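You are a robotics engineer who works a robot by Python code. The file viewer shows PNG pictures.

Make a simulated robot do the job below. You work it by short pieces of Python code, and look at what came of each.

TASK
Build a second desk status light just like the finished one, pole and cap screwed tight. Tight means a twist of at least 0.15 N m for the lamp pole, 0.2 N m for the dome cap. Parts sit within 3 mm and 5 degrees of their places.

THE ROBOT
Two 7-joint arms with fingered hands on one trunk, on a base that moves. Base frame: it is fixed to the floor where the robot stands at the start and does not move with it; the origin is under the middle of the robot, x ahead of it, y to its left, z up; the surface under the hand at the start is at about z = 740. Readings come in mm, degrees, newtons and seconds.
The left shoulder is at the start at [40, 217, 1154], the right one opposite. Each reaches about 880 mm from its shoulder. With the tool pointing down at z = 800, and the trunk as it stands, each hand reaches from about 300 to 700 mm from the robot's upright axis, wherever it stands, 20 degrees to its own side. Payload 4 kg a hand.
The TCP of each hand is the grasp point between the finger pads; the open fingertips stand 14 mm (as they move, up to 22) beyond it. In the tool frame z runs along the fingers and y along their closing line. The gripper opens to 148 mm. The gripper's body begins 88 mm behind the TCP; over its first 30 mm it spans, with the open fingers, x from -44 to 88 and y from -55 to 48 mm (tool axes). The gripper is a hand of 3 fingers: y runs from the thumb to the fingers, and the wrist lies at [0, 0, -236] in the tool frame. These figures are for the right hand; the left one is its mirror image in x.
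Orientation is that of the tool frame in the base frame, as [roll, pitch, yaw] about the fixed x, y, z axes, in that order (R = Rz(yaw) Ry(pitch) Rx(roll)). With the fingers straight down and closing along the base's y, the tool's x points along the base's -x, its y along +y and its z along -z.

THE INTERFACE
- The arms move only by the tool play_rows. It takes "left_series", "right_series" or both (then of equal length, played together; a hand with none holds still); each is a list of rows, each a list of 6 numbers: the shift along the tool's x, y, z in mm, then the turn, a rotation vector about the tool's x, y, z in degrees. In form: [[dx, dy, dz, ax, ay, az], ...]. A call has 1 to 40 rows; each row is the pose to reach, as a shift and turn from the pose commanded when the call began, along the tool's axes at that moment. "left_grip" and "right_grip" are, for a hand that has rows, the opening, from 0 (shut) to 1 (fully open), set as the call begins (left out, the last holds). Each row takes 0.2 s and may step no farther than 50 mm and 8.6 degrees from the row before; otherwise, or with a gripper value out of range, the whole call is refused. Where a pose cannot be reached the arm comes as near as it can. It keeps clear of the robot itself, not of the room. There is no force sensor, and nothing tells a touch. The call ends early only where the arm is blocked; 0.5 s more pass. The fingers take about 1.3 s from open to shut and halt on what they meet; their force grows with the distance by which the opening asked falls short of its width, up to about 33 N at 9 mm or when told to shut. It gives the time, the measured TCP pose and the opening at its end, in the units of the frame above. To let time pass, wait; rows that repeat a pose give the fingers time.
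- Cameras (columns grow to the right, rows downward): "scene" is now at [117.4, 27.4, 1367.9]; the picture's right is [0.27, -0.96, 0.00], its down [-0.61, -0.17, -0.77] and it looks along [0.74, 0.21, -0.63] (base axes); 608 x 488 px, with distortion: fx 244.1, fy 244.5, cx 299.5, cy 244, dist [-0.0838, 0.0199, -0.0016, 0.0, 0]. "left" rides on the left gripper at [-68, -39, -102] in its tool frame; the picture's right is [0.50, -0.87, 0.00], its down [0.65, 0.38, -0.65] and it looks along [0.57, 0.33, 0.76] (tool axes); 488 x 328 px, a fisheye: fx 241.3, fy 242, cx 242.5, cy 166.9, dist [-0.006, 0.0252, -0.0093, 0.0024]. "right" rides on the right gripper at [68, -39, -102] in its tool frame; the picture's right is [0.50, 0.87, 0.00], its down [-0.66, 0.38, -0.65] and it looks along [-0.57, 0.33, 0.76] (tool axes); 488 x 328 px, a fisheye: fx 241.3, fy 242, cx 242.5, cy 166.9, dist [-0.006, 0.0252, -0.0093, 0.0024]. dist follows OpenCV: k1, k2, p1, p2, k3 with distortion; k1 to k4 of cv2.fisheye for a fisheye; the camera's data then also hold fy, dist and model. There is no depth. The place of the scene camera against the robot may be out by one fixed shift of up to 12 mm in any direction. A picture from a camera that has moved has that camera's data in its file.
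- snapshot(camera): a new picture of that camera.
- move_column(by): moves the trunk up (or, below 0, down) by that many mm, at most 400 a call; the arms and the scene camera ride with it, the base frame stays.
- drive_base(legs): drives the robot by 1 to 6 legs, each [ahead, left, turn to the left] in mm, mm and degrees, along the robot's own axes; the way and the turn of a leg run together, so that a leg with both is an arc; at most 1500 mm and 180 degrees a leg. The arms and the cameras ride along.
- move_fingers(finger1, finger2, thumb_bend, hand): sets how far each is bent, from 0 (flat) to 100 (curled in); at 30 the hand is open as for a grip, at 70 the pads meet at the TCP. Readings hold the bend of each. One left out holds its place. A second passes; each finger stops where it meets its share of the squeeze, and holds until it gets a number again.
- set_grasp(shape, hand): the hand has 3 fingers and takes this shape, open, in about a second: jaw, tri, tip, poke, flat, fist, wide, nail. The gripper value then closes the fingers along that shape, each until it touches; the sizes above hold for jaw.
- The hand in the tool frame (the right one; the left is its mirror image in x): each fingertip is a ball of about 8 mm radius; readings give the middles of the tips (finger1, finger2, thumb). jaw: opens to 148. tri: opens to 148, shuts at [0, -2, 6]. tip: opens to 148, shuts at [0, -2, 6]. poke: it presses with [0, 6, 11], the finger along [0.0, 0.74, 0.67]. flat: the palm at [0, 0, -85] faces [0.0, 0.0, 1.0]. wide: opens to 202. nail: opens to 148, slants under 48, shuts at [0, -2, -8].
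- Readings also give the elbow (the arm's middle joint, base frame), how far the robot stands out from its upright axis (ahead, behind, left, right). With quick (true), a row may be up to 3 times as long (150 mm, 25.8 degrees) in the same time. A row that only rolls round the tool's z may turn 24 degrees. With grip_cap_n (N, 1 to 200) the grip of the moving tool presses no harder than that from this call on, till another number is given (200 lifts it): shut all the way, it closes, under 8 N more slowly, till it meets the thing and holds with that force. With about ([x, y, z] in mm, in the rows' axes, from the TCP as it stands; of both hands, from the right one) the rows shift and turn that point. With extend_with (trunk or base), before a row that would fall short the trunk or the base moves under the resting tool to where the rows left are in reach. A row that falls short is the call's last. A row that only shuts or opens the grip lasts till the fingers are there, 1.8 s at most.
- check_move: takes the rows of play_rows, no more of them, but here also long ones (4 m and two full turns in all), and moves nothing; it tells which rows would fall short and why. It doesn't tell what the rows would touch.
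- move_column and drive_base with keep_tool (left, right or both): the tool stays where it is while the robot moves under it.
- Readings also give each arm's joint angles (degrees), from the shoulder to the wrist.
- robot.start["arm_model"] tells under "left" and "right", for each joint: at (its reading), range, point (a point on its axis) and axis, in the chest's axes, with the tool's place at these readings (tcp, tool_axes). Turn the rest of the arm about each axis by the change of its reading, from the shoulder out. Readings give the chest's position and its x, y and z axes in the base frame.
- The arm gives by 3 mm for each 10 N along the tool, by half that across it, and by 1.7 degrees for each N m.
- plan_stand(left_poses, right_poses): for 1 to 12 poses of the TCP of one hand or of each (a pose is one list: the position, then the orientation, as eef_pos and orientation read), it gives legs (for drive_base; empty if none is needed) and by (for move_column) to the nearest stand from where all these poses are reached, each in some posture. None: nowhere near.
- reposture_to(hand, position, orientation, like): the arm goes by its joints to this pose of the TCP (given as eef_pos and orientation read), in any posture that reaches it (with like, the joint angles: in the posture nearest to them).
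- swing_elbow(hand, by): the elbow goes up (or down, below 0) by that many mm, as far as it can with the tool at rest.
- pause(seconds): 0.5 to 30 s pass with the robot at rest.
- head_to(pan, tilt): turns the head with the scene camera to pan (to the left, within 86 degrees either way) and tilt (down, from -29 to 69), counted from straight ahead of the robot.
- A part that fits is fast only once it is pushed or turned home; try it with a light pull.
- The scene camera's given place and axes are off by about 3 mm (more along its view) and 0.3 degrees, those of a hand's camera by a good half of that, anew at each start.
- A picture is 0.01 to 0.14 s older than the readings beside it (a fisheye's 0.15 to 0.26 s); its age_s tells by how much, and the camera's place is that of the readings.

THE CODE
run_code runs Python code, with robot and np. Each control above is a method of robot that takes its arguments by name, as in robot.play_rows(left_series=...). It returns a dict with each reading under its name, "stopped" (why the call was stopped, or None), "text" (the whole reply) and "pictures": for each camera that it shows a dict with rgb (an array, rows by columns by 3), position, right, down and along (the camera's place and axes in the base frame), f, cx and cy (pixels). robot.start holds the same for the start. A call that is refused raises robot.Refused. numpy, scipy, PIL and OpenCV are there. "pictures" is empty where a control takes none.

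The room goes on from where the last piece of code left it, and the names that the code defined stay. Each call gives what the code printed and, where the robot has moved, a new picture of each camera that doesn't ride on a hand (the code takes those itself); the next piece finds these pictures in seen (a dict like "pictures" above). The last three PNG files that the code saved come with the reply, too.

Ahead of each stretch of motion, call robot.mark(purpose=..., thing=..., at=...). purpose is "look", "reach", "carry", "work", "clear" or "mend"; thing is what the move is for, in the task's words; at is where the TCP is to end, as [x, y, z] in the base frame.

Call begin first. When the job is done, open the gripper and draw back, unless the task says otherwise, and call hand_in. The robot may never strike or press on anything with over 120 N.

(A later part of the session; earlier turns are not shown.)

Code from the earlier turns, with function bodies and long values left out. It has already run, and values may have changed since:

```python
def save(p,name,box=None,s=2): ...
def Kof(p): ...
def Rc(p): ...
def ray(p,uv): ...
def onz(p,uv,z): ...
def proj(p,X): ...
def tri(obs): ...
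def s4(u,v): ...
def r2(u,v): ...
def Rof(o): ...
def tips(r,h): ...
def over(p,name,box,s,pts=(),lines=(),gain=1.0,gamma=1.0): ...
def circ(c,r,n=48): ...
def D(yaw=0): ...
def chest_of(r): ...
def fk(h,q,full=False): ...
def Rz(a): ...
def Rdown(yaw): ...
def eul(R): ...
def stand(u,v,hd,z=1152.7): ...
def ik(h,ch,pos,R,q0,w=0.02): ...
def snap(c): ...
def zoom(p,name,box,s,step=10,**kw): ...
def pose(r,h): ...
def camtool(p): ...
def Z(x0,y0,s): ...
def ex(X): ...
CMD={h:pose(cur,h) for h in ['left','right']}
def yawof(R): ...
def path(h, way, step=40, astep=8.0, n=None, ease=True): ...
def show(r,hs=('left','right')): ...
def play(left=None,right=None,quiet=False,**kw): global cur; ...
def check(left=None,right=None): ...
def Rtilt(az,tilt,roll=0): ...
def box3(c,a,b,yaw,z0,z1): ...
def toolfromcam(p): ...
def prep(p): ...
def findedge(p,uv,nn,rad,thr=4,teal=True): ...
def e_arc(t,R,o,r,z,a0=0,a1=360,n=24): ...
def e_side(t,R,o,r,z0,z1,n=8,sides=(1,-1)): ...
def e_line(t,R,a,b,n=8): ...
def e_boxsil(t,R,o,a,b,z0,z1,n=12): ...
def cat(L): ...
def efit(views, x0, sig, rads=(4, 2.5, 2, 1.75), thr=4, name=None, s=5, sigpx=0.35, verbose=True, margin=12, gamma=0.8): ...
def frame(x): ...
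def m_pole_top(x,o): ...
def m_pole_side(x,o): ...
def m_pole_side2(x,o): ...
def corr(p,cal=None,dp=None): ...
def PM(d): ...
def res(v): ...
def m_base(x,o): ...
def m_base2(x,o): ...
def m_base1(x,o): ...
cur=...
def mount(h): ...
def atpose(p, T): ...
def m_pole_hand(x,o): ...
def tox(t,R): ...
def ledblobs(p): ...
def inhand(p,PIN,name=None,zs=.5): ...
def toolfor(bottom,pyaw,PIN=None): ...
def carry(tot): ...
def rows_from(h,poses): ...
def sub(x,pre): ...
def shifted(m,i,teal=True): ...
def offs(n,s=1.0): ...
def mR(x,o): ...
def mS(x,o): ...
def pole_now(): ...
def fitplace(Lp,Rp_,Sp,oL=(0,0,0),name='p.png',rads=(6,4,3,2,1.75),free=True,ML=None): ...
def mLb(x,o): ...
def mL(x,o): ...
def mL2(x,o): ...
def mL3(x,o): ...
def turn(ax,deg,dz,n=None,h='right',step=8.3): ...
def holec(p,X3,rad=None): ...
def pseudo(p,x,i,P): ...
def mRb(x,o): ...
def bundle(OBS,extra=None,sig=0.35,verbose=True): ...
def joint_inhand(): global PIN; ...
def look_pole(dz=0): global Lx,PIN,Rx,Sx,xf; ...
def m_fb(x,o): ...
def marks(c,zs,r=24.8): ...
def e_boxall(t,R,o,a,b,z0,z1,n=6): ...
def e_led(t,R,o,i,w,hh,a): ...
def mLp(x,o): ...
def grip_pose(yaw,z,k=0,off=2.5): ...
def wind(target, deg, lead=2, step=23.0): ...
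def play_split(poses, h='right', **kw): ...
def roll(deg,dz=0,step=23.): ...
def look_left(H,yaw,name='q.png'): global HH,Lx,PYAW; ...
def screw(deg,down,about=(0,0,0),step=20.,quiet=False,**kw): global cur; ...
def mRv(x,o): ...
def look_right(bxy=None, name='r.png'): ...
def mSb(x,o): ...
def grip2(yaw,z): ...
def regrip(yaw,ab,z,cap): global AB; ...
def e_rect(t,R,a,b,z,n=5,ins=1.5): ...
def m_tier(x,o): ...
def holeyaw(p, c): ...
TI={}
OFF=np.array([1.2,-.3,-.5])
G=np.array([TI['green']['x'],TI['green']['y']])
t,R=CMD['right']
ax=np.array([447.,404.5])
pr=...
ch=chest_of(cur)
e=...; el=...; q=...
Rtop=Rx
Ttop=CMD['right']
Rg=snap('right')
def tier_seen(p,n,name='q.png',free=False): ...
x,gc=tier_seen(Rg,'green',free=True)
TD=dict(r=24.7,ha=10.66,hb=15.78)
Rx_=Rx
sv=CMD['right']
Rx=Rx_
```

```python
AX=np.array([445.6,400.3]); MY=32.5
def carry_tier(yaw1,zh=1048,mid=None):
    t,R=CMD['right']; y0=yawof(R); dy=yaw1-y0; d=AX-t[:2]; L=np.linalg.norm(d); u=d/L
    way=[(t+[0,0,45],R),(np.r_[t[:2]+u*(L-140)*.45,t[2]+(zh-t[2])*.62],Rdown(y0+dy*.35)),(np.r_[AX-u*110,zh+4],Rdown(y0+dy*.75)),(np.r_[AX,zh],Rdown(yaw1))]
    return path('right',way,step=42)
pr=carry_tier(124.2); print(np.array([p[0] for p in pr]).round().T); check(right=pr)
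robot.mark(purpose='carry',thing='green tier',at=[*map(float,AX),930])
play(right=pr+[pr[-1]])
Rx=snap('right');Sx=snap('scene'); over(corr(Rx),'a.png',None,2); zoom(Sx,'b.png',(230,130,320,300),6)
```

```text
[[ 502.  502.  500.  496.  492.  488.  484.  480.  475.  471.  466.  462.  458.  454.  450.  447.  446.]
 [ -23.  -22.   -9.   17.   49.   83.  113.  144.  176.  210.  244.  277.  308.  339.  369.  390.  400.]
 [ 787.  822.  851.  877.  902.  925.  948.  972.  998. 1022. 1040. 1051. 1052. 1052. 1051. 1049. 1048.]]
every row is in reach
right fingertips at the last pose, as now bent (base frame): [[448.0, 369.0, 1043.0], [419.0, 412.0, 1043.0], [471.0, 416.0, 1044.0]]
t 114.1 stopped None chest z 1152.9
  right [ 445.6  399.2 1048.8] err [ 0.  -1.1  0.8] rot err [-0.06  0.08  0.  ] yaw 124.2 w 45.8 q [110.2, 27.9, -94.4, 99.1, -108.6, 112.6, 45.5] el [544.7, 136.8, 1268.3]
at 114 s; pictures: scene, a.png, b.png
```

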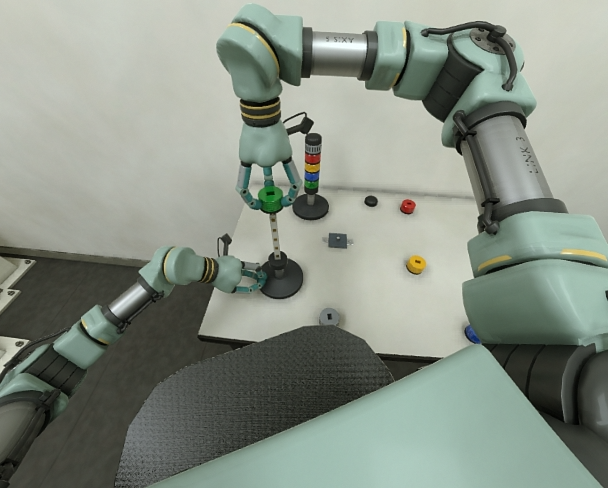

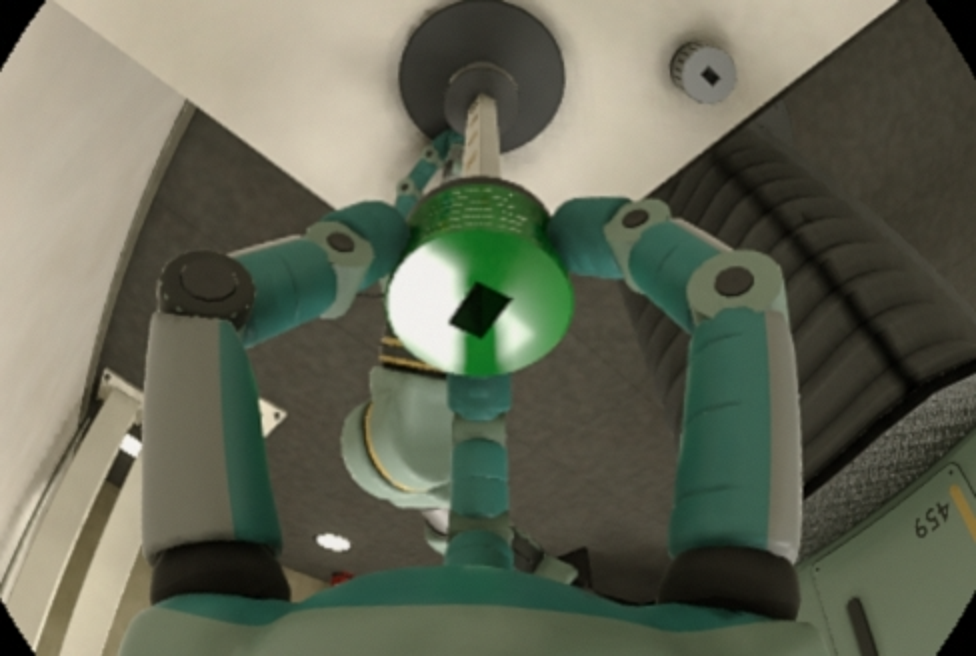

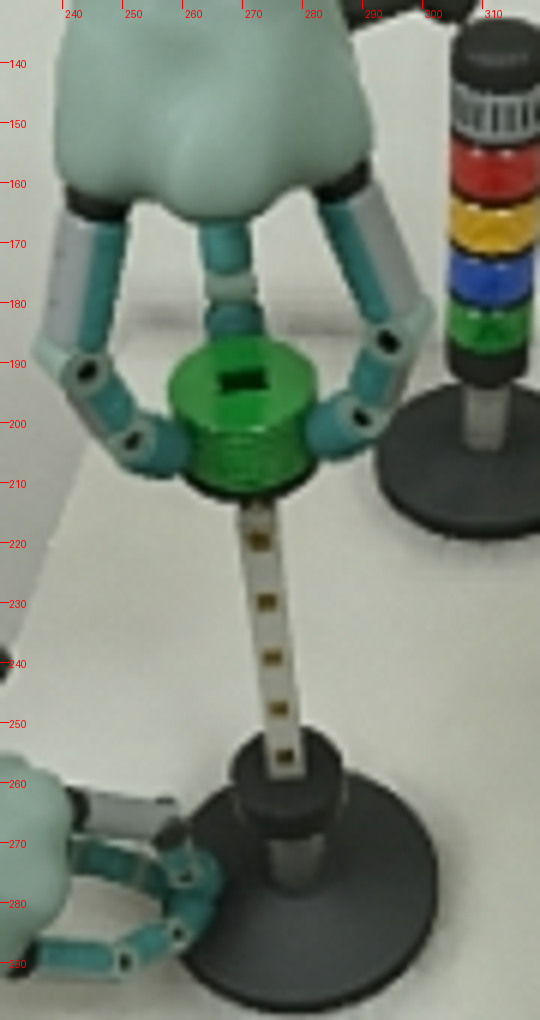

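```python
NT=0   # tiers already on
def mTR(x,o):
    t,R=frame(sub(x,'b')); tp=t+[0,0,100.5]; Rp=Rz(x['myaw']); tt,Rt=frame(sub(x,'t')); zt=32*NT
    L=[e_arc(t,R,o,67.2,14,-140,-85,12),e_arc(t,R,o,67.2,14,85,140,12),e_arc(t,R,o,67.2,0,-65,65,16)]
    if NT==0: L+=[e_arc(tp,Rp,o,24.8,0,-50,50,8)]
    elif NT<4: L+=[e_arc(tp,Rp,o,24.5,zt,85,130,6),e_arc(tp,Rp,o,24.5,zt,-130,-85,6),e_side(tp,Rp,o,24.7,4,zt-5,3*NT)]
    else: L+=[e_side(tp,Rp,o,24.7,4,zt-5,3*NT)]
    if zt+25<120: L+=[e_boxall(tp,Rp,o,10.1,14.65,zt+25,120,10)]
    L+=[e_arc(tt,Rt,o,24.5,0,75,150,10),e_arc(tt,Rt,o,24.5,0,210,285,10),e_arc(tt,Rt,o,24.7,-32,-50,-22,5),e_arc(tt,Rt,o,24.7,-32,22,50,5),e_rect(tt,Rt,TD['ha'],TD['hb'],0,n=7)]
    return cat(L)
def mTS(x,o):
    t,R=frame(sub(x,'b')); tp=t+[0,0,100.5]; Rp=Rz(x['myaw']); tt,Rt=frame(sub(x,'t')); zt=32*NT
    L=[e_arc(t,R,o,67.2,0,-45,75,16),e_arc(t,R,o,67.2,14,95,140,10)]
    if NT: L+=[e_side(tp,Rp,o,24.7,4,zt-4,3*NT)]
    for i in range(NT,5): L+=[e_led(tp,Rp,o,i,8.1,9.95,10.1)]
    L+=[e_arc(tt,Rt,o,24.5,0,100,150,6),e_arc(tt,Rt,o,24.5,0,210,260,6),e_arc(tt,Rt,o,24.7,-32,-50,-22,5),e_arc(tt,Rt,o,24.7,-32,22,50,5),e_rect(tt,Rt,TD['ha'],TD['hb'],0)]
    return cat(L)
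def align(tyaw,top=3.5,scene=True,name='q.png'):
    t,R=toolfromcam(Rx); o0,os_=offs(2,[.8,1.0])
    x0=dict(bx=AX[0]-.7,by=AX[1]+.3,bz=740.3,myaw=MY,tx=t[0],ty=t[1],tz=t[2]+top,trx=0,try_=0,tyaw=tyaw,**o0); x0['try']=x0.pop('try_')
    sg={**dict(bx=3,by=3,bz=.8,myaw=2,tx=2,ty=2,tz=2,trx=.7,tyaw=6),'try':.7,**os_}
    V=[(Rx,shifted(mTR,0))]+([(Sx,shifted(mTS,1))] if scene else [])
    x=efit(V,x0,sg,rads=(5,3.5,2.5,1.75),name=name,s=3,thr=3)
    tt,Rt=frame(sub(x,'t')); bot=tt-32*Rt[:,2]; d=np.array([x['bx'],x['by']])-bot[:2]
    o=np.array([x['o0x'],x['o0y'],x['o0z']])
    print('mast minus tier bottom',d,'height over stud',round(bot[2]-(x['bz']+100.5+166.8),1),'dyaw',round(x['myaw']-x['tyaw'],1),'tier in tool',R.T@(tt-t-o))
    return d,x
d1,x1=align(32.5,scene=False,name=None); d,x=align(32.5)
```

```text
{'bx': (447.4, 0.78), 'by': (398.52, 0.75), 'bz': (742.19, 1.13), 'myaw': (31.26, 0.82), 'tx': (444.45, 0.76), 'ty': (399.77, 0.74), 'tz': (1052.46, 0.92), 'trx': (-0.08, 0.25), 'tyaw': (34.09, 0.67), 'o0x': (0.03, 0.75), 'o0y': (0.13, 0.74), 'o0z': (-0.43, 0.9), 'o1x': (-0.0, 1.0), 'o1y': (0.0, 1.0), 'o1z': (0.0, 1.0), 'try': (-0.12, 0.25)} n [122] med px 0.15
mast minus tier bottom [ 2.88 -1.21] height over stud 11.0 dyaw -2.8 tier in tool [-0.57  1.12 -2.75]
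{'bx': (446.42, 0.64), 'by': (399.57, 0.73), 'bz': (739.96, 0.58), 'myaw': (30.25, 0.85), 'tx': (445.05, 0.65), 'ty': (399.87, 0.73), 'tz': (1053.66, 0.53), 'trx': (0.08, 0.27), 'tyaw': (34.12, 0.65), 'o0x': (0.19, 0.65), 'o0y': (0.46, 0.72), 'o0z': (0.2, 0.54), 'o1x': (-0.31, 0.71), 'o1y': (-0.63, 0.75), 'o1z': (0.18, 0.67), 'try': (0.15, 0.27)} n [125, 140] med px 0.16
mast minus tier bottom [ 1.45 -0.35] height over stud 14.4 dyaw -3.9 tier in tool [-0.13  0.88 -3.32]
at 114 s; pictures: q.png
```

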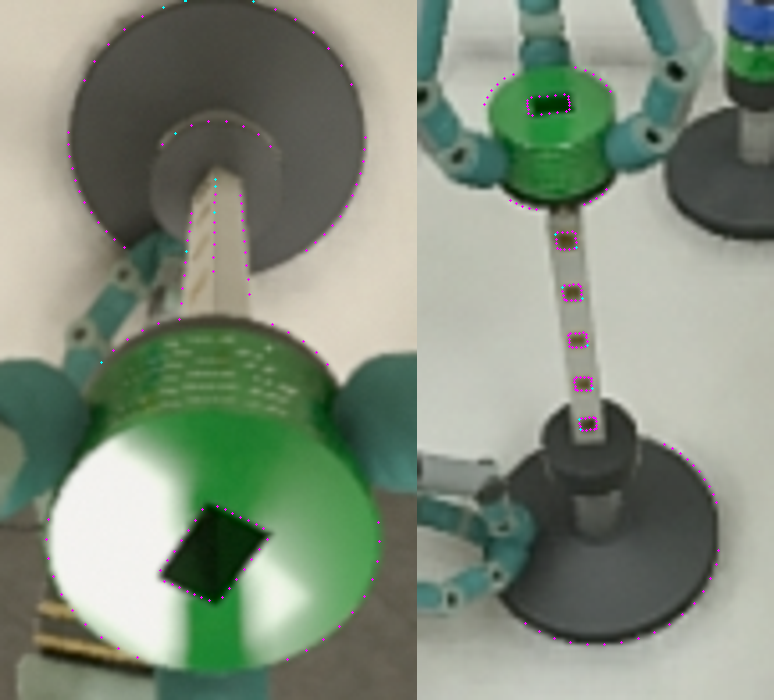

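```python
t,R=CMD['right']; t=t+[1.6,-.5,0]; R=Rz(-2.1)@R; AX=t[:2].copy(); MY=32.
play(right=[(t+[0,0,-z],R) for z in (3,9,16,21,25,29,33)])
Rx=snap('right');Sx=snap('scene'); over(corr(Rx),'a.png',(150,0,340,230),4); print(cur['right_fingertips'])
d,x=align(32)
```

```text
t 115.9 stopped None chest z 1152.9
  right [ 447.2  399.2 1016.4] err [ 0.  -0.6  1.4] rot err [-0.05  0.08  0.1 ] yaw 122.2 w 45.6 q [106.4, 28.7, -94.8, 101.5, -110.7, 109.7, 50.3] el [549.0, 136.5, 1245.7]
[[26.1, 14.7, 4.4], [-26.0, 15.7, 6.2], [0.1, -31.0, 5.2]]
{'bx': (447.25, 0.62), 'by': (400.58, 0.61), 'bz': (739.07, 0.81), 'myaw': (28.2, 0.99), 'tx': (446.51, 0.63), 'ty': (399.73, 0.61), 'tz': (1020.29, 0.72), 'trx': (0.43, 0.29), 'tyaw': (32.04, 0.66), 'o0x': (0.1, 0.63), 'o0y': (0.12, 0.61), 'o0z': (0.44, 0.73), 'o1x': (-0.06, 0.69), 'o1y': (-0.21, 0.64), 'o1z': (0.3, 0.77), 'try': (0.12, 0.3)} n [121, 134] med px 0.15
mast minus tier bottom [0.8 0.6] height over stud -18.1 dyaw -3.8 tier in tool [-0.27  0.89 -3.22]
at 116 s; pictures: scene, a.png, q.png
```

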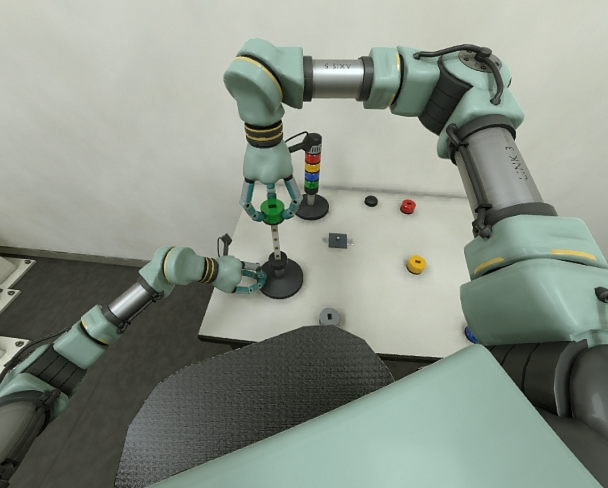

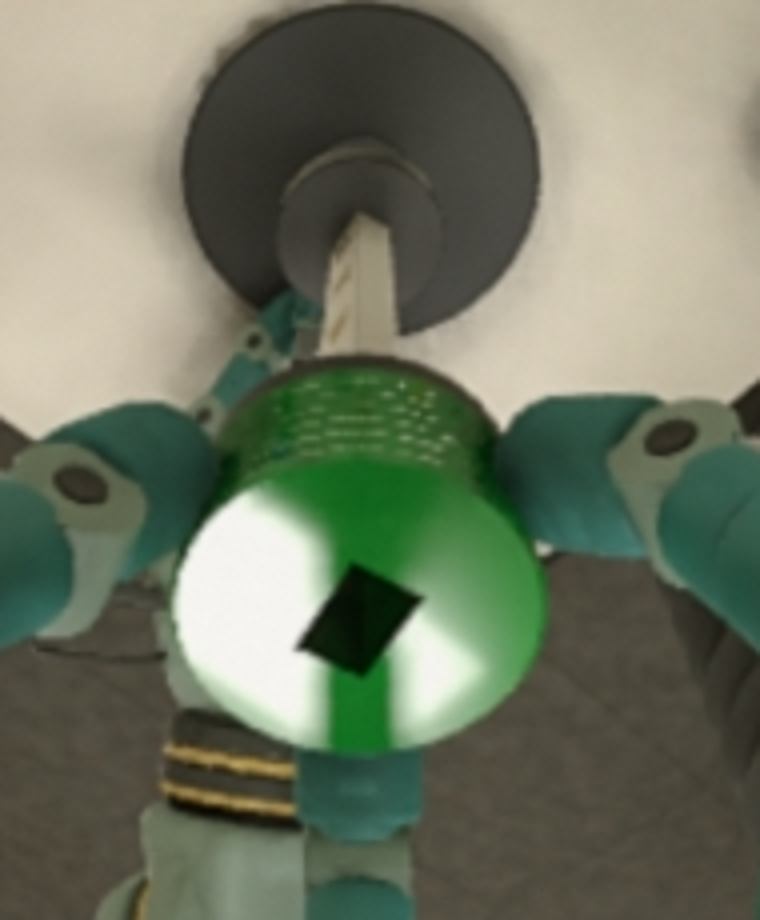

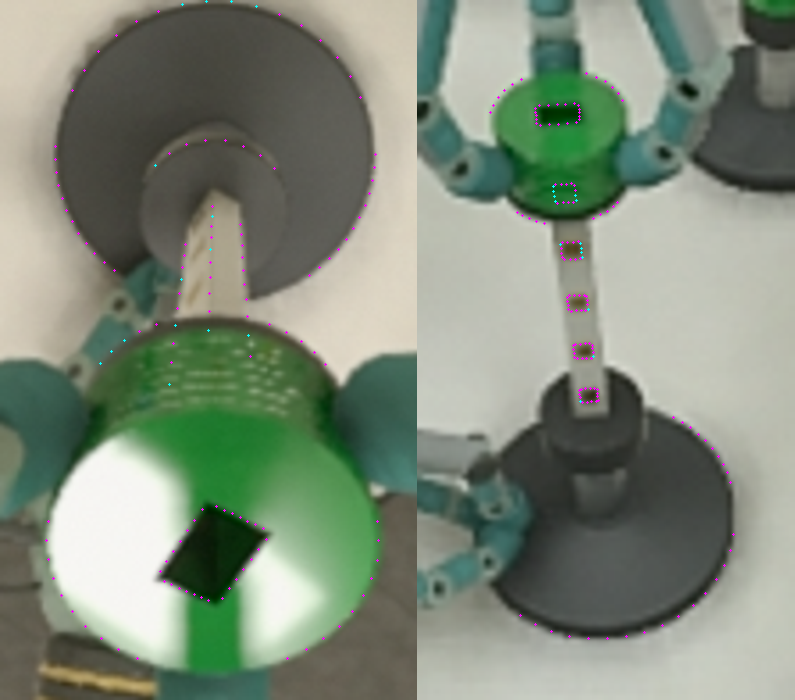

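```python
t,R=CMD['right']; AX=t[:2]+[.3,.3]
play(right=path('right',[(np.r_[AX,925.5],Rz(-.7)@R)],step=15))
Rx=snap('right'); over(corr(Rx),'a.png',None,2); print(cur['right_fingertips'])
```

```text
t 117.8 stopped None chest z 1152.9
  right [447.2 399.5 927.3] err [-0.3 -0.6  1.8] rot err [-0.1   0.17  0.5 ] yaw 121.9 w 45.6 q [96.7, 29.2, -97.3, 104.0, -117.0, 102.1, 56.5] el [556.1, 144.2, 1189.5]
[[26.1, 14.7, 4.4], [-26.0, 15.7, 6.2], [0.1, -31.0, 5.2]]
at 118 s; pictures: scene, a.png
```

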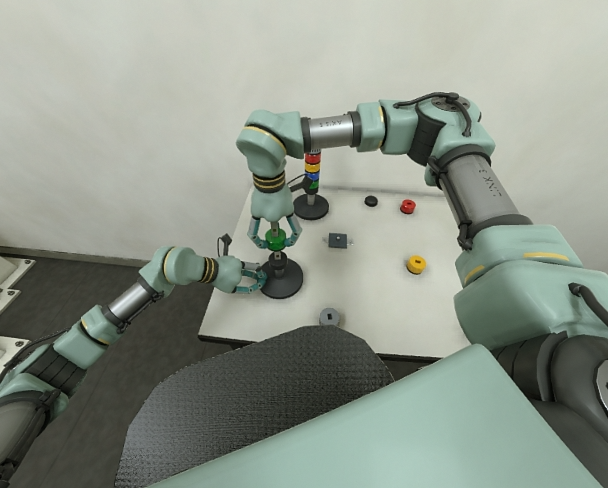

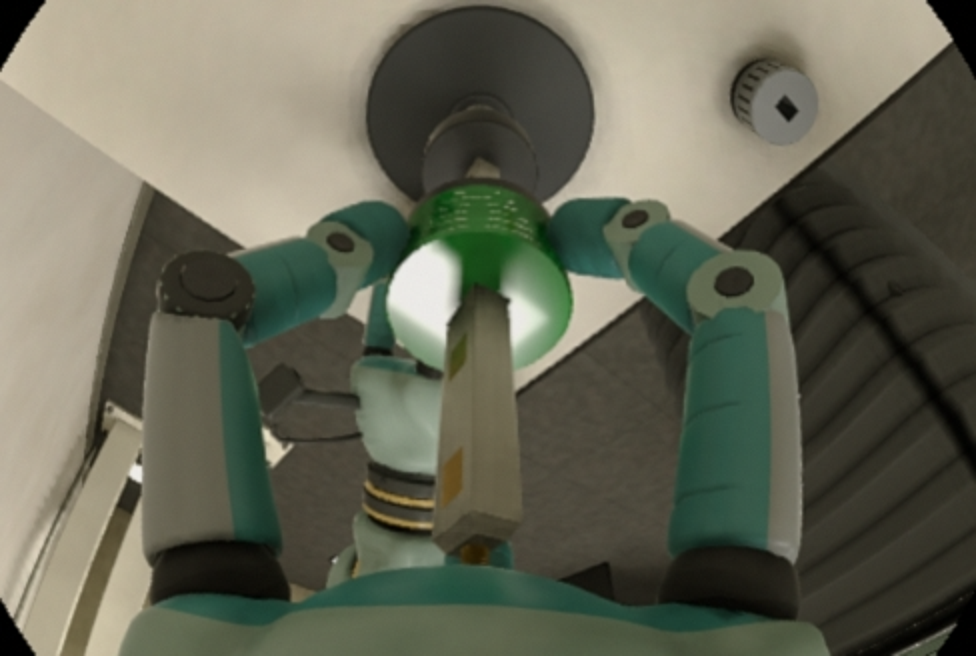

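```python
MY=32.3
def leave(open_=0.48,z=1030):
    t,R=CMD['right']
    play(right=[(t,R)]*2+path('right',[(np.r_[t[:2],z],R)],step=38),right_grip=open_,quiet=True)
def fetch_path(c,yaw,zh=835):
    t,R=CMD['right']; y0=yawof(R); dy=(yaw-y0+180)%360-180; d=c-t[:2]; L=np.linalg.norm(d); u=d/L
    return path('right',[(np.r_[t[:2]+u*110,t[2]],Rdown(y0+dy*.25)),(np.r_[c-u*45,zh+70],Rdown(y0+dy*.9)),(np.r_[c,zh],Rdown(yaw))],step=42)
robot.mark(purpose='clear',thing='green tier',at=[*map(float,AX),1030])
leave()
Lx=snap('left'); over(corr(Lx),'b.png',(250,0,488,220),4)
B_=np.array([TI['blue']['x'],TI['blue']['y']])+[-1,0]
pr=fetch_path(B_,165); check(right=pr)
ch=chest_of(cur); q=cur['right_joint angles']
for t_,R_ in pr: q,e,el=ik('right',ch,t_,R_,q)
print(q,e,el)
```

```text
every row is in reach
right fingertips at the last pose, as now bent (base frame): [[540.0, -168.0, 829.0], [467.0, -149.0, 830.0], [520.0, -97.0, 830.0]]
[ 110.59  126.98 -115.24  130.03 -141.22  111.59  -60.07] 0.0006218745717640383 [ 312.   -335.76 1071.28]
at 121 s; pictures: scene, b.png
```

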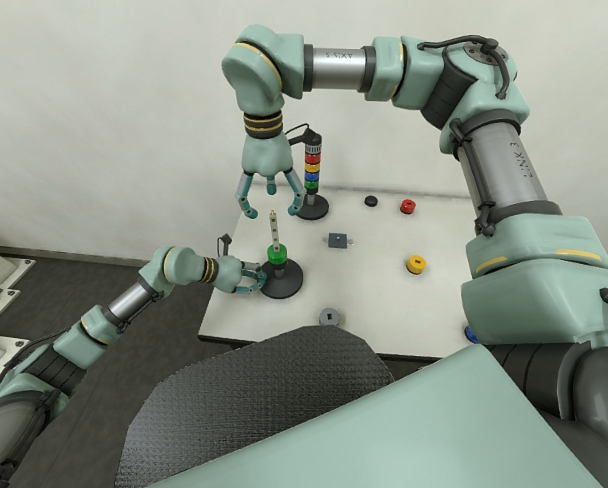

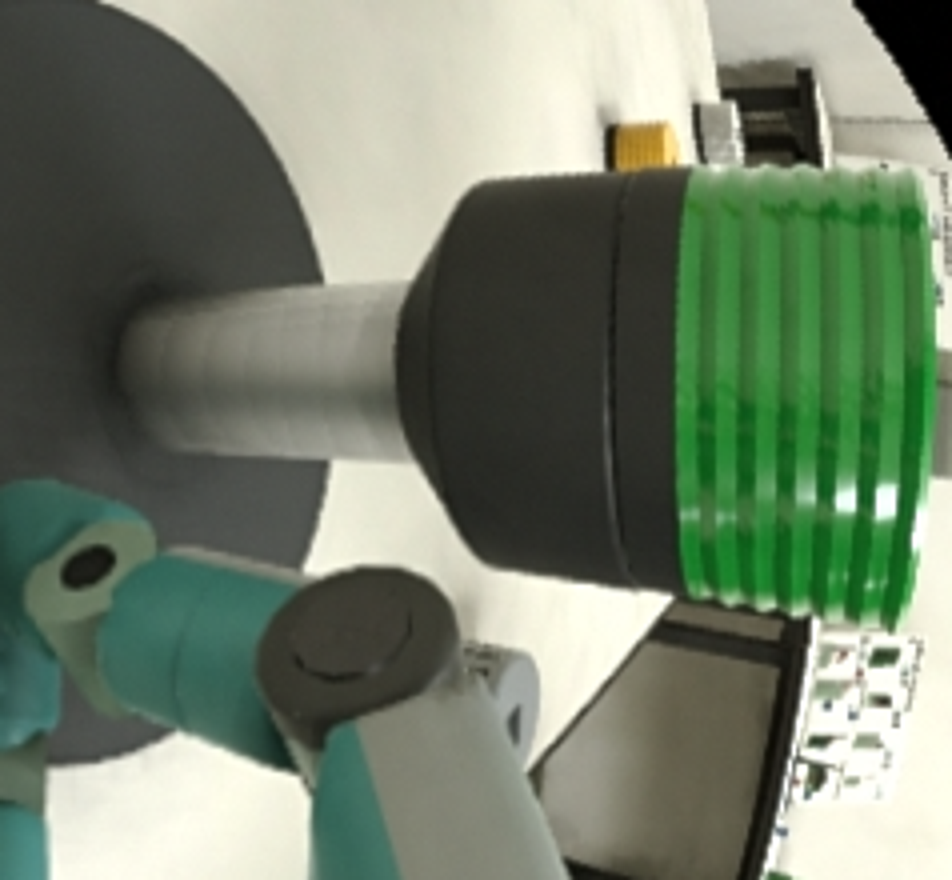

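```python
NT=1
robot.mark(purpose='reach',thing='blue tier',at=[*map(float,B_),766])
play(right=pr+[pr[-1]],right_grip=0.52)
Rg=snap('right'); x,gc=tier_seen(Rg,'blue'); over(corr(Rg),'a.png',None,2)
```

```text
t 125.2 stopped None chest z 1152.7
  right [ 508.4 -138.9  835.2] err [-0.16 -1.88  0.2 ] rot err [-0.05  0.22  0.1 ] yaw 165.1 w 76.3 q [107.4, 126.7, -113.9, 130.0, -138.8, 108.5, -58.6] el [310.6, -336.3, 1083.5]
{'x': (509.39, 0.18), 'y': (-137.58, 0.07), 'z': (770.14, 0.38), 'yaw': (74.75, 1.02)} n [56] med px 0.13
in tool [ 1.14 -0.63 65.25] commanded frame [ 509.83 -136.71  769.75]
at 125 s; pictures: scene, q.png, a.png
```

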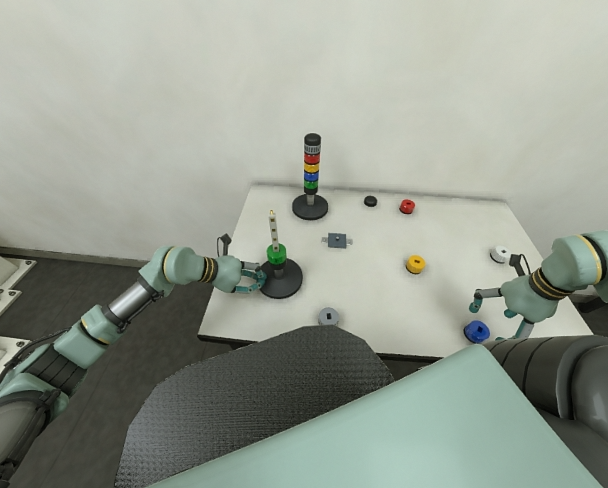

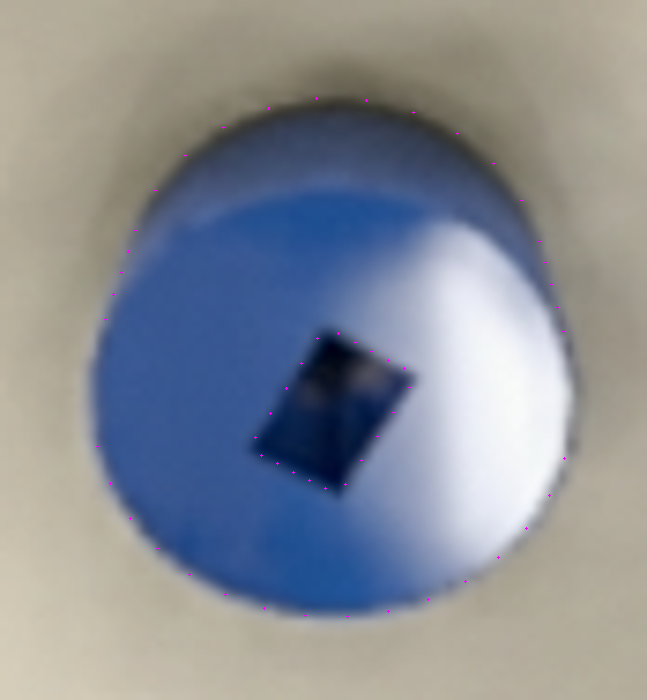

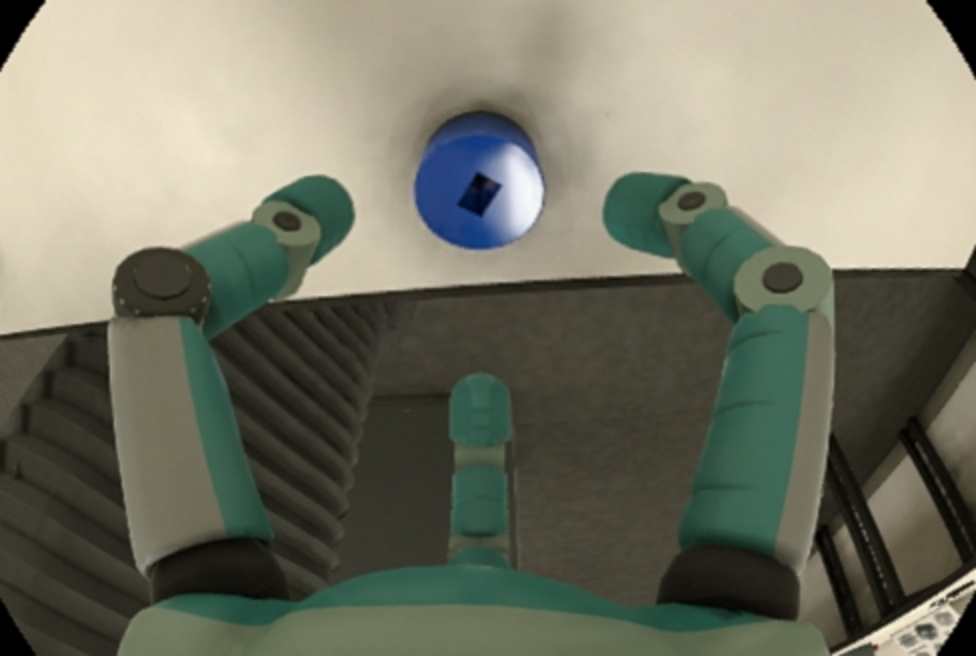

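```python
def pick(gc,z=766.3,cap=15):
    R=CMD['right'][1]
    play(right=path('right',[([gc[0],gc[1],800],R),([gc[0],gc[1],z],R)],step=25),right_grip=0.46,quiet=True)
    play(right=[CMD['right']],right_grip=0.0,grip_cap_n=cap); print(cur['right_fingertips'])
pick(gc)
if 42<cur['right_grip_width']<50:
    pr=carry_tier(122.5); check(right=pr)
    robot.mark(purpose='carry',thing='blue tier',at=[*map(float,AX),926])
    play(right=pr+[pr[-1]])
    Rx=snap('right');Sx=snap('scene'); d,x=align(32.3)
```

```text
t 128.2 stopped None chest z 1154.2
  right [ 511.  -136.5  767.1] err [1.17 0.21 0.8 ] rot err [-0.05  0.22  0.1 ] yaw 165.1 w 44.5 q [114.6, 127.3, -130.4, 124.8, -144.1, 99.1, -55.5] el [313.7, -328.2, 1052.9]
[[26.7, 14.7, 6.2], [-27.2, 15.0, 5.1], [0.0, -27.6, 4.7]]
every row is in reach
right fingertips at the last pose, as now bent (base frame): [[449.0, 369.0, 1043.0], [421.0, 413.0, 1044.0], [471.0, 414.0, 1044.0]]
t 133.0 stopped None chest z 1149.9
  right [ 446.6  400.  1050.6] err [-0.9 -0.1  2.6] rot err [0.08 0.05 0.2 ] yaw 122.7 w 44.1 q [116.0, 27.3, -102.6, 99.2, -100.2, 104.1, 48.8] el [534.8, 133.0, 1295.0]
{'bx': (446.6, 0.66), 'by': (399.46, 0.77), 'bz': (740.43, 0.58), 'myaw': (30.99, 1.0), 'tx': (445.0, 0.67), 'ty': (399.31, 0.76), 'tz': (1055.31, 0.56), 'trx': (-0.08, 0.26), 'tyaw': (32.22, 0.65), 'o0x': (0.26, 0.67), 'o0y': (0.55, 0.76), 'o0z': (-0.43, 0.58), 'o1x': (-0.03, 0.71), 'o1y': (-0.65, 0.79), 'o1z': (0.61, 0.73), 'try': (0.03, 0.25)} n [133, 133] med px 0.2
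mast minus tier bottom [1.62 0.2 ] height over stud 15.6 dyaw -1.2 tier in tool [-0.5   2.29 -3.43]
at 133 s; pictures: scene, q.png
```

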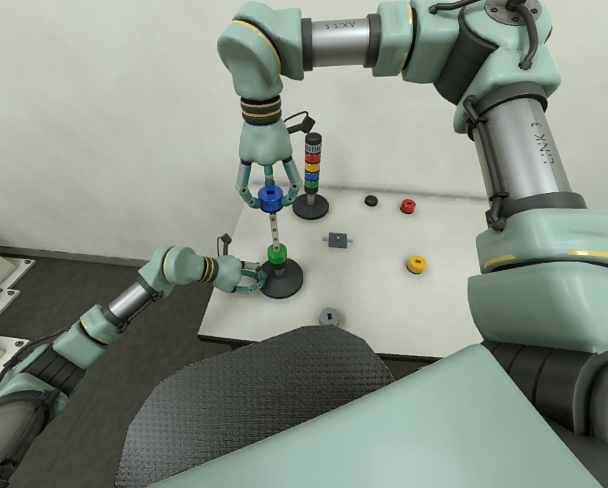

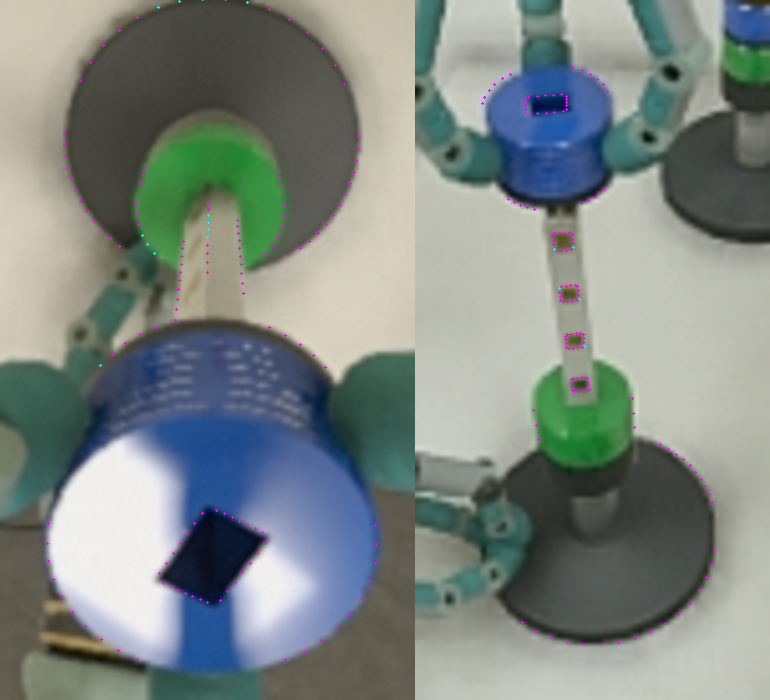

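```python
def thread(dxy,dyaw,h,zend):
    t,R=CMD['right']; t=t+[dxy[0],dxy[1],0]; R=Rz(dyaw)@R
    play(right=[(t+[0,0,-z],R) for z in (3,h-5,h+2,h+7,h+11,h+15,h+19)])
    e=cur['right_eef_pos'][2]-CMD['right'][0][2]
    if e>3.5: print('caught?',e); return False
    play(right=path('right',[(np.r_[t[:2],zend],R)],step=15))
    return True
ok=thread((1.4,.3),0,15.5,925.5)
Rx=snap('right'); over(corr(Rx),'a.png',None,2); print(cur['right_fingertips'])
```

```text
t 134.7 stopped None chest z 1149.9
  right [ 448.1  400.  1015.8] err [-0.8 -0.4  2.3] rot err [0.22 0.02 0.2 ] yaw 122.7 w 44.2 q [112.3, 28.1, -103.3, 101.4, -102.5, 100.7, 52.0] el [541.5, 134.8, 1271.1]
t 136.7 stopped None chest z 1152.7
  right [448.5 398.9 926.3] err [-0.4 -1.5  0.8] rot err [0.08 0.05 0.2 ] yaw 122.7 w 44.4 q [103.4, 28.1, -106.8, 104.1, -108.4, 91.8, 58.9] el [551.6, 148.4, 1224.0]
[[26.4, 14.8, 4.3], [-27.0, 15.3, 5.0], [0.0, -27.6, 4.7]]
at 137 s; pictures: scene, a.png
```

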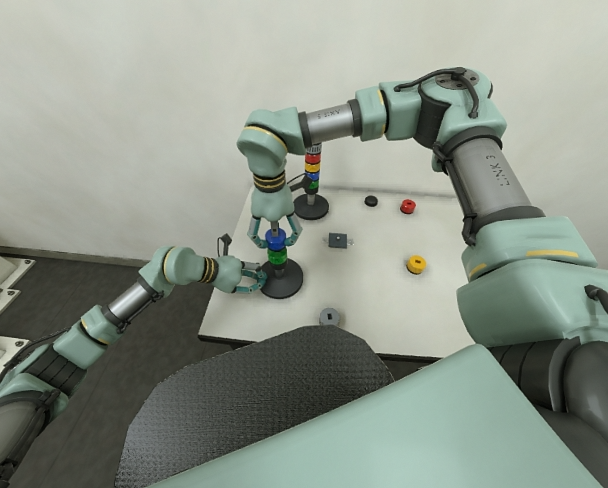

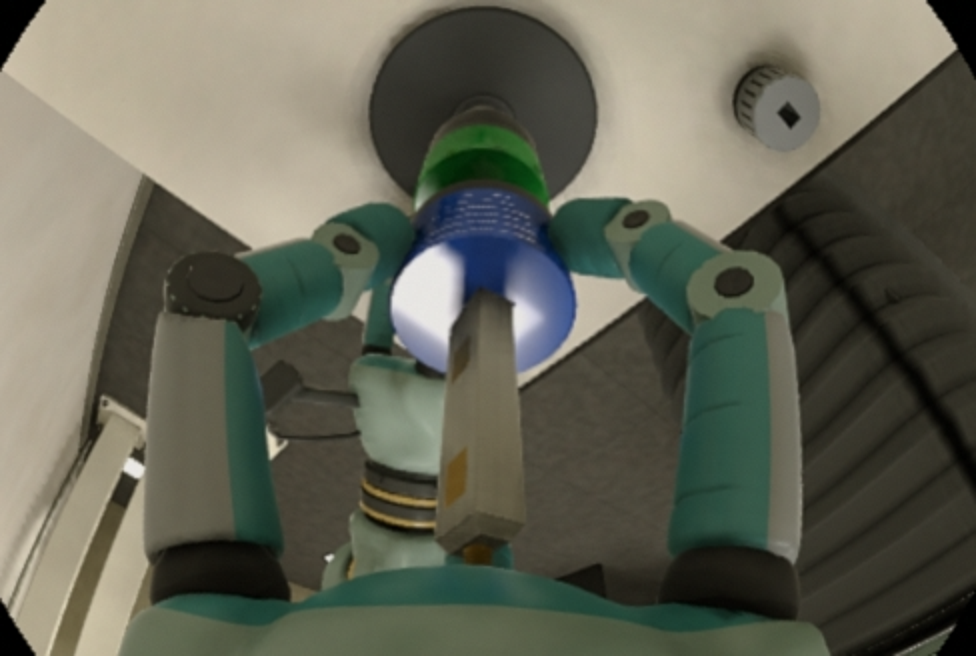

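```python
robot.mark(purpose='clear',thing='blue tier',at=[*map(float,AX),1030])
leave(); NT=2
Y_=np.array([TI['yellow']['x'],TI['yellow']['y']])
pr=fetch_path(Y_,95); check(right=pr)
robot.mark(purpose='reach',thing='yellow tier',at=[*map(float,Y_),766])
play(right=pr+[pr[-1]],right_grip=0.52)
Rg=snap('right'); x,gc=tier_seen(Rg,'yellow'); over(corr(Rg),'a.png',None,2); Sx=snap('scene'); zoom(Sx,'b.png',(250,195,330,305),8)
```

```text
every row is in reach
right fingertips at the last pose, as now bent (base frame): [[639.0, 6.0, 830.0], [632.0, 80.0, 830.0], [701.0, 48.0, 830.0]]
t 143.3 stopped None chest z 1154.2
  right [657.6  44.9 837.3] err [ 0.36 -0.5   2.3 ] rot err [0.08 0.21 0.2 ] yaw 95.2 w 76.7 q [104.7, 82.9, -121.8, 104.4, -117.8, 86.6, 36.8] el [521.7, -191.4, 1158.5]
{'x': (656.89, 0.12), 'y': (45.49, 0.16), 'z': (771.15, 0.38), 'yaw': (2.94, 1.04)} n [55] med px 0.19
in tool [-0.44 -0.7  64.79] commanded frame [657.9   45.9  770.21]
at 143 s; pictures: scene, q.png, a.png, b.png
```

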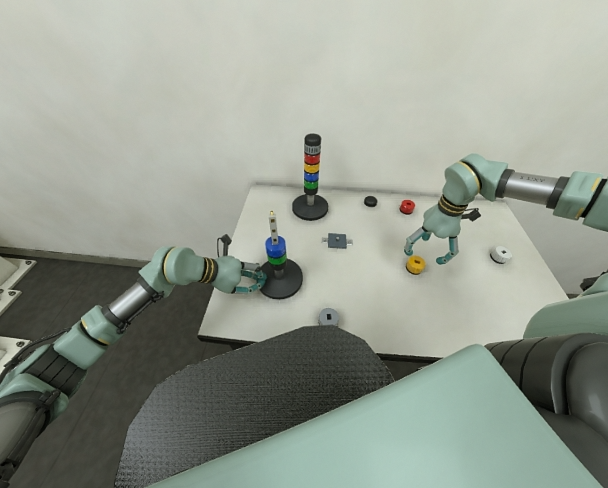

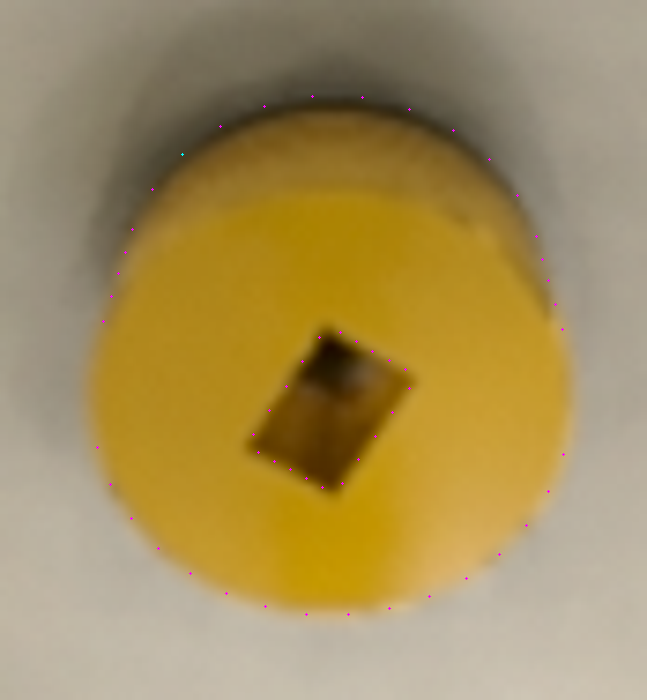

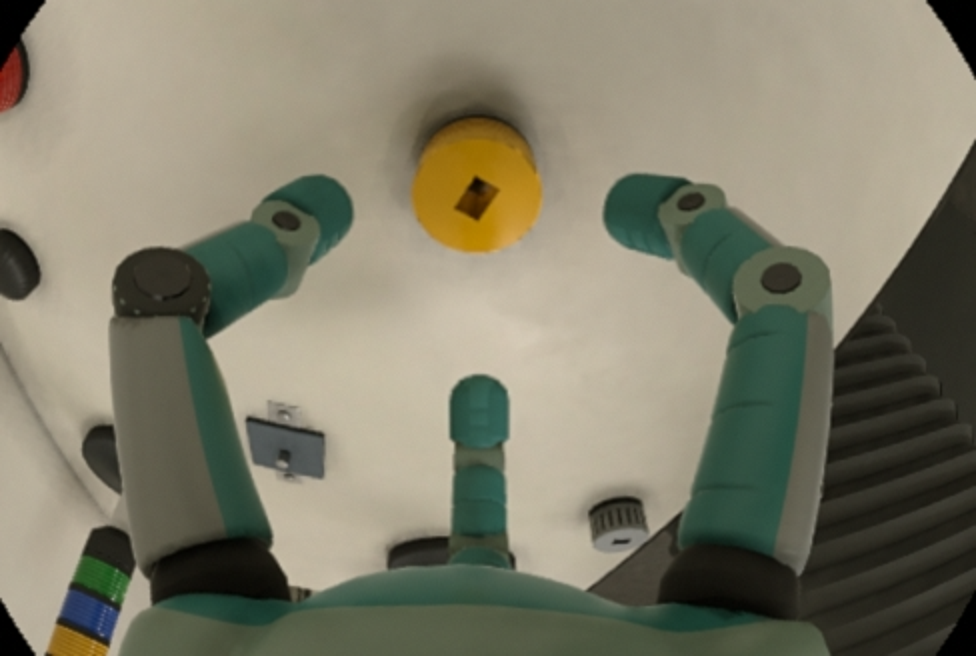

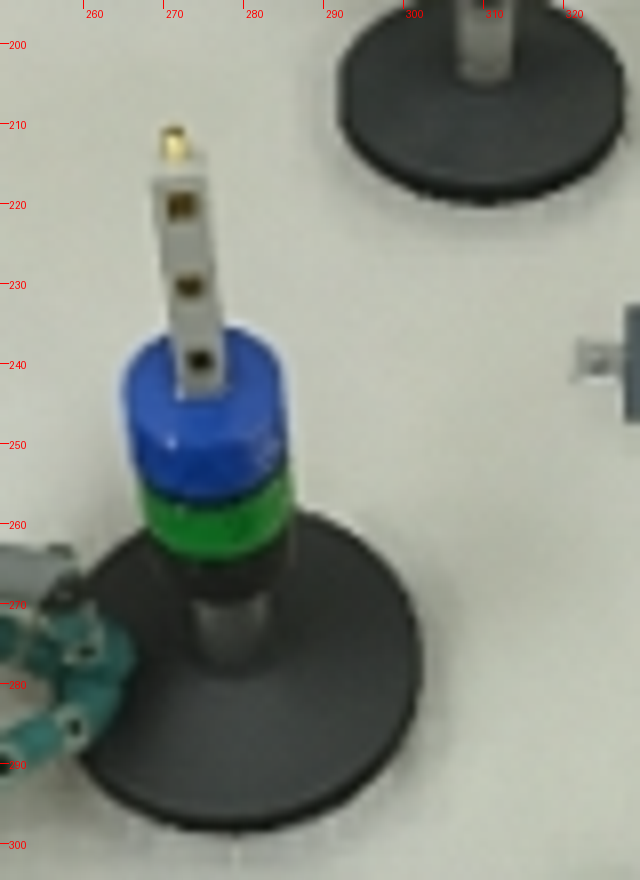

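```python
pick(gc)
if 42<cur['right_grip_width']<50:
    AX=np.array([447.8,400.2]); pr=carry_tier(124.4); check(right=pr)
    robot.mark(purpose='carry',thing='yellow tier',at=[*map(float,AX),932])
    play(right=pr+[pr[-1]])
    Rx=snap('right');Sx=snap('scene'); d,x=align(32.3)
```

```text
t 146.0 stopped None chest z 1154.2
  right [658.9  46.9 768.2] err [1.  1.  1.9] rot err [0.08 0.21 0.2 ] yaw 95.2 w 43.7 q [93.2, 78.7, -122.9, 100.0, -114.6, 71.3, 43.3] el [536.4, -165.3, 1145.4]
[[27.3, 14.9, 5.8], [-25.9, 15.6, 6.6], [0.0, -28.5, 6.4]]
every row is in reach
right fingertips at the last pose, as now bent (base frame): [[450.0, 368.0, 1043.0], [421.0, 412.0, 1043.0], [471.0, 415.0, 1043.0]]
t 150.5 stopped None chest z 1153.1
  right [ 447.5  399.4 1048.2] err [-0.3 -0.8  0.2] rot err [-0.03  0.22  0.1 ] yaw 124.5 w 43.8 q [113.5, 27.8, -99.6, 99.2, -103.6, 107.3, 46.3] el [538.7, 133.4, 1282.4]
{'bx': (446.34, 0.86), 'by': (399.75, 0.75), 'bz': (739.86, 0.6), 'myaw': (25.57, 0.78), 'tx': (445.99, 0.87), 'ty': (397.54, 0.75), 'tz': (1052.98, 0.56), 'trx': (0.22, 0.27), 'tyaw': (31.27, 0.66), 'o0x': (0.73, 0.87), 'o0y': (0.57, 0.75), 'o0z': (0.31, 0.56), 'o1x': (-0.59, 0.88), 'o1y': (-0.38, 0.76), 'o1z': (0.13, 0.67), 'try': (-0.16, 0.24)} n [143, 119] med px 0.15
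mast minus tier bottom [0.26 2.09] height over stud 13.8 dyaw -5.7 tier in tool [ 0.62  2.63 -3.27]
at 150 s; pictures: scene, q.png
```

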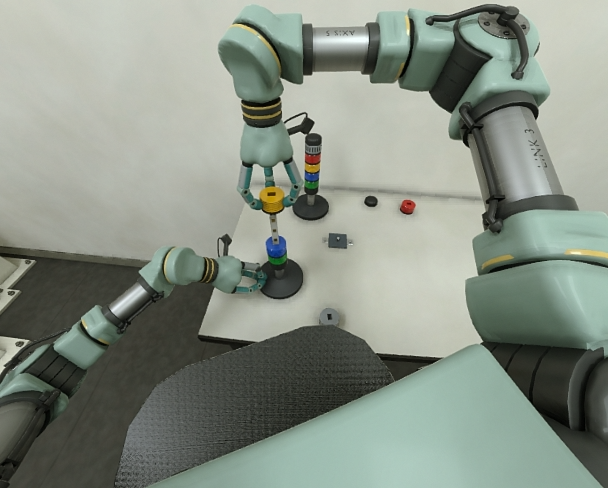

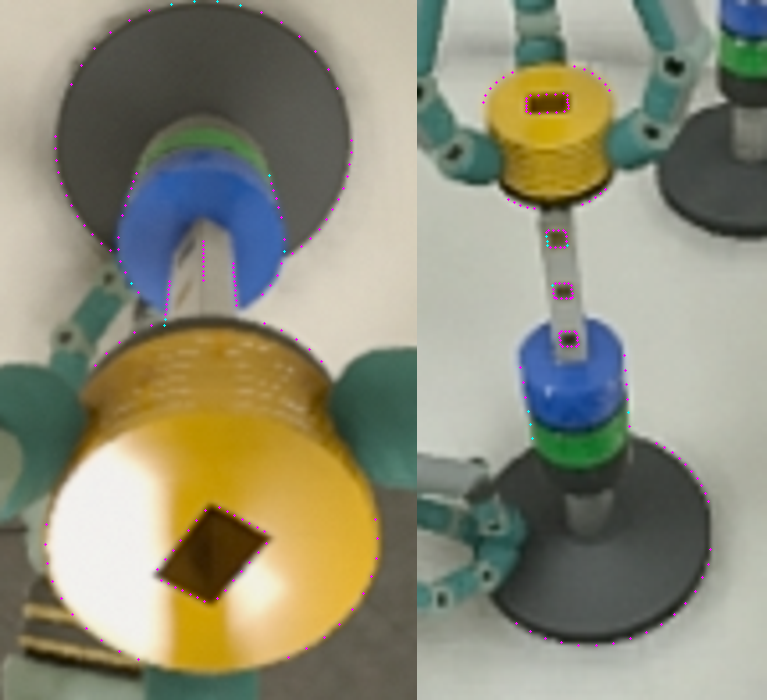

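```python
ok=thread((.5,1.6),.6,14,932.3)
Rx=snap('right'); over(corr(Rx),'a.png',None,2); print(cur['right_fingertips']); Sx=snap('scene'); zoom(Sx,'b.png',(240,195,320,305),8)
```

```text
t 152.2 stopped None chest z 1153.1
  right [ 449.3  400.3 1016.6] err [ 1.  -1.5  1.6] rot err [0.02 0.14 0.1 ] yaw 125.1 w 44.0 q [110.0, 28.1, -100.2, 100.9, -105.6, 104.1, 48.6] el [543.8, 136.2, 1265.0]
t 154.2 stopped None chest z 1153.1
  right [447.7 401.7 933.5] err [-0.6 -0.1  1.2] rot err [-0.06  0.08  0.1 ] yaw 125.1 w 44.0 q [101.0, 28.3, -102.5, 103.6, -111.7, 96.9, 54.8] el [556.4, 144.5, 1212.9]
[[26.4, 15.4, 6.0], [-26.6, 15.6, 4.5], [-0.1, -27.7, 5.2]]
at 154 s; pictures: scene, a.png, b.png
```

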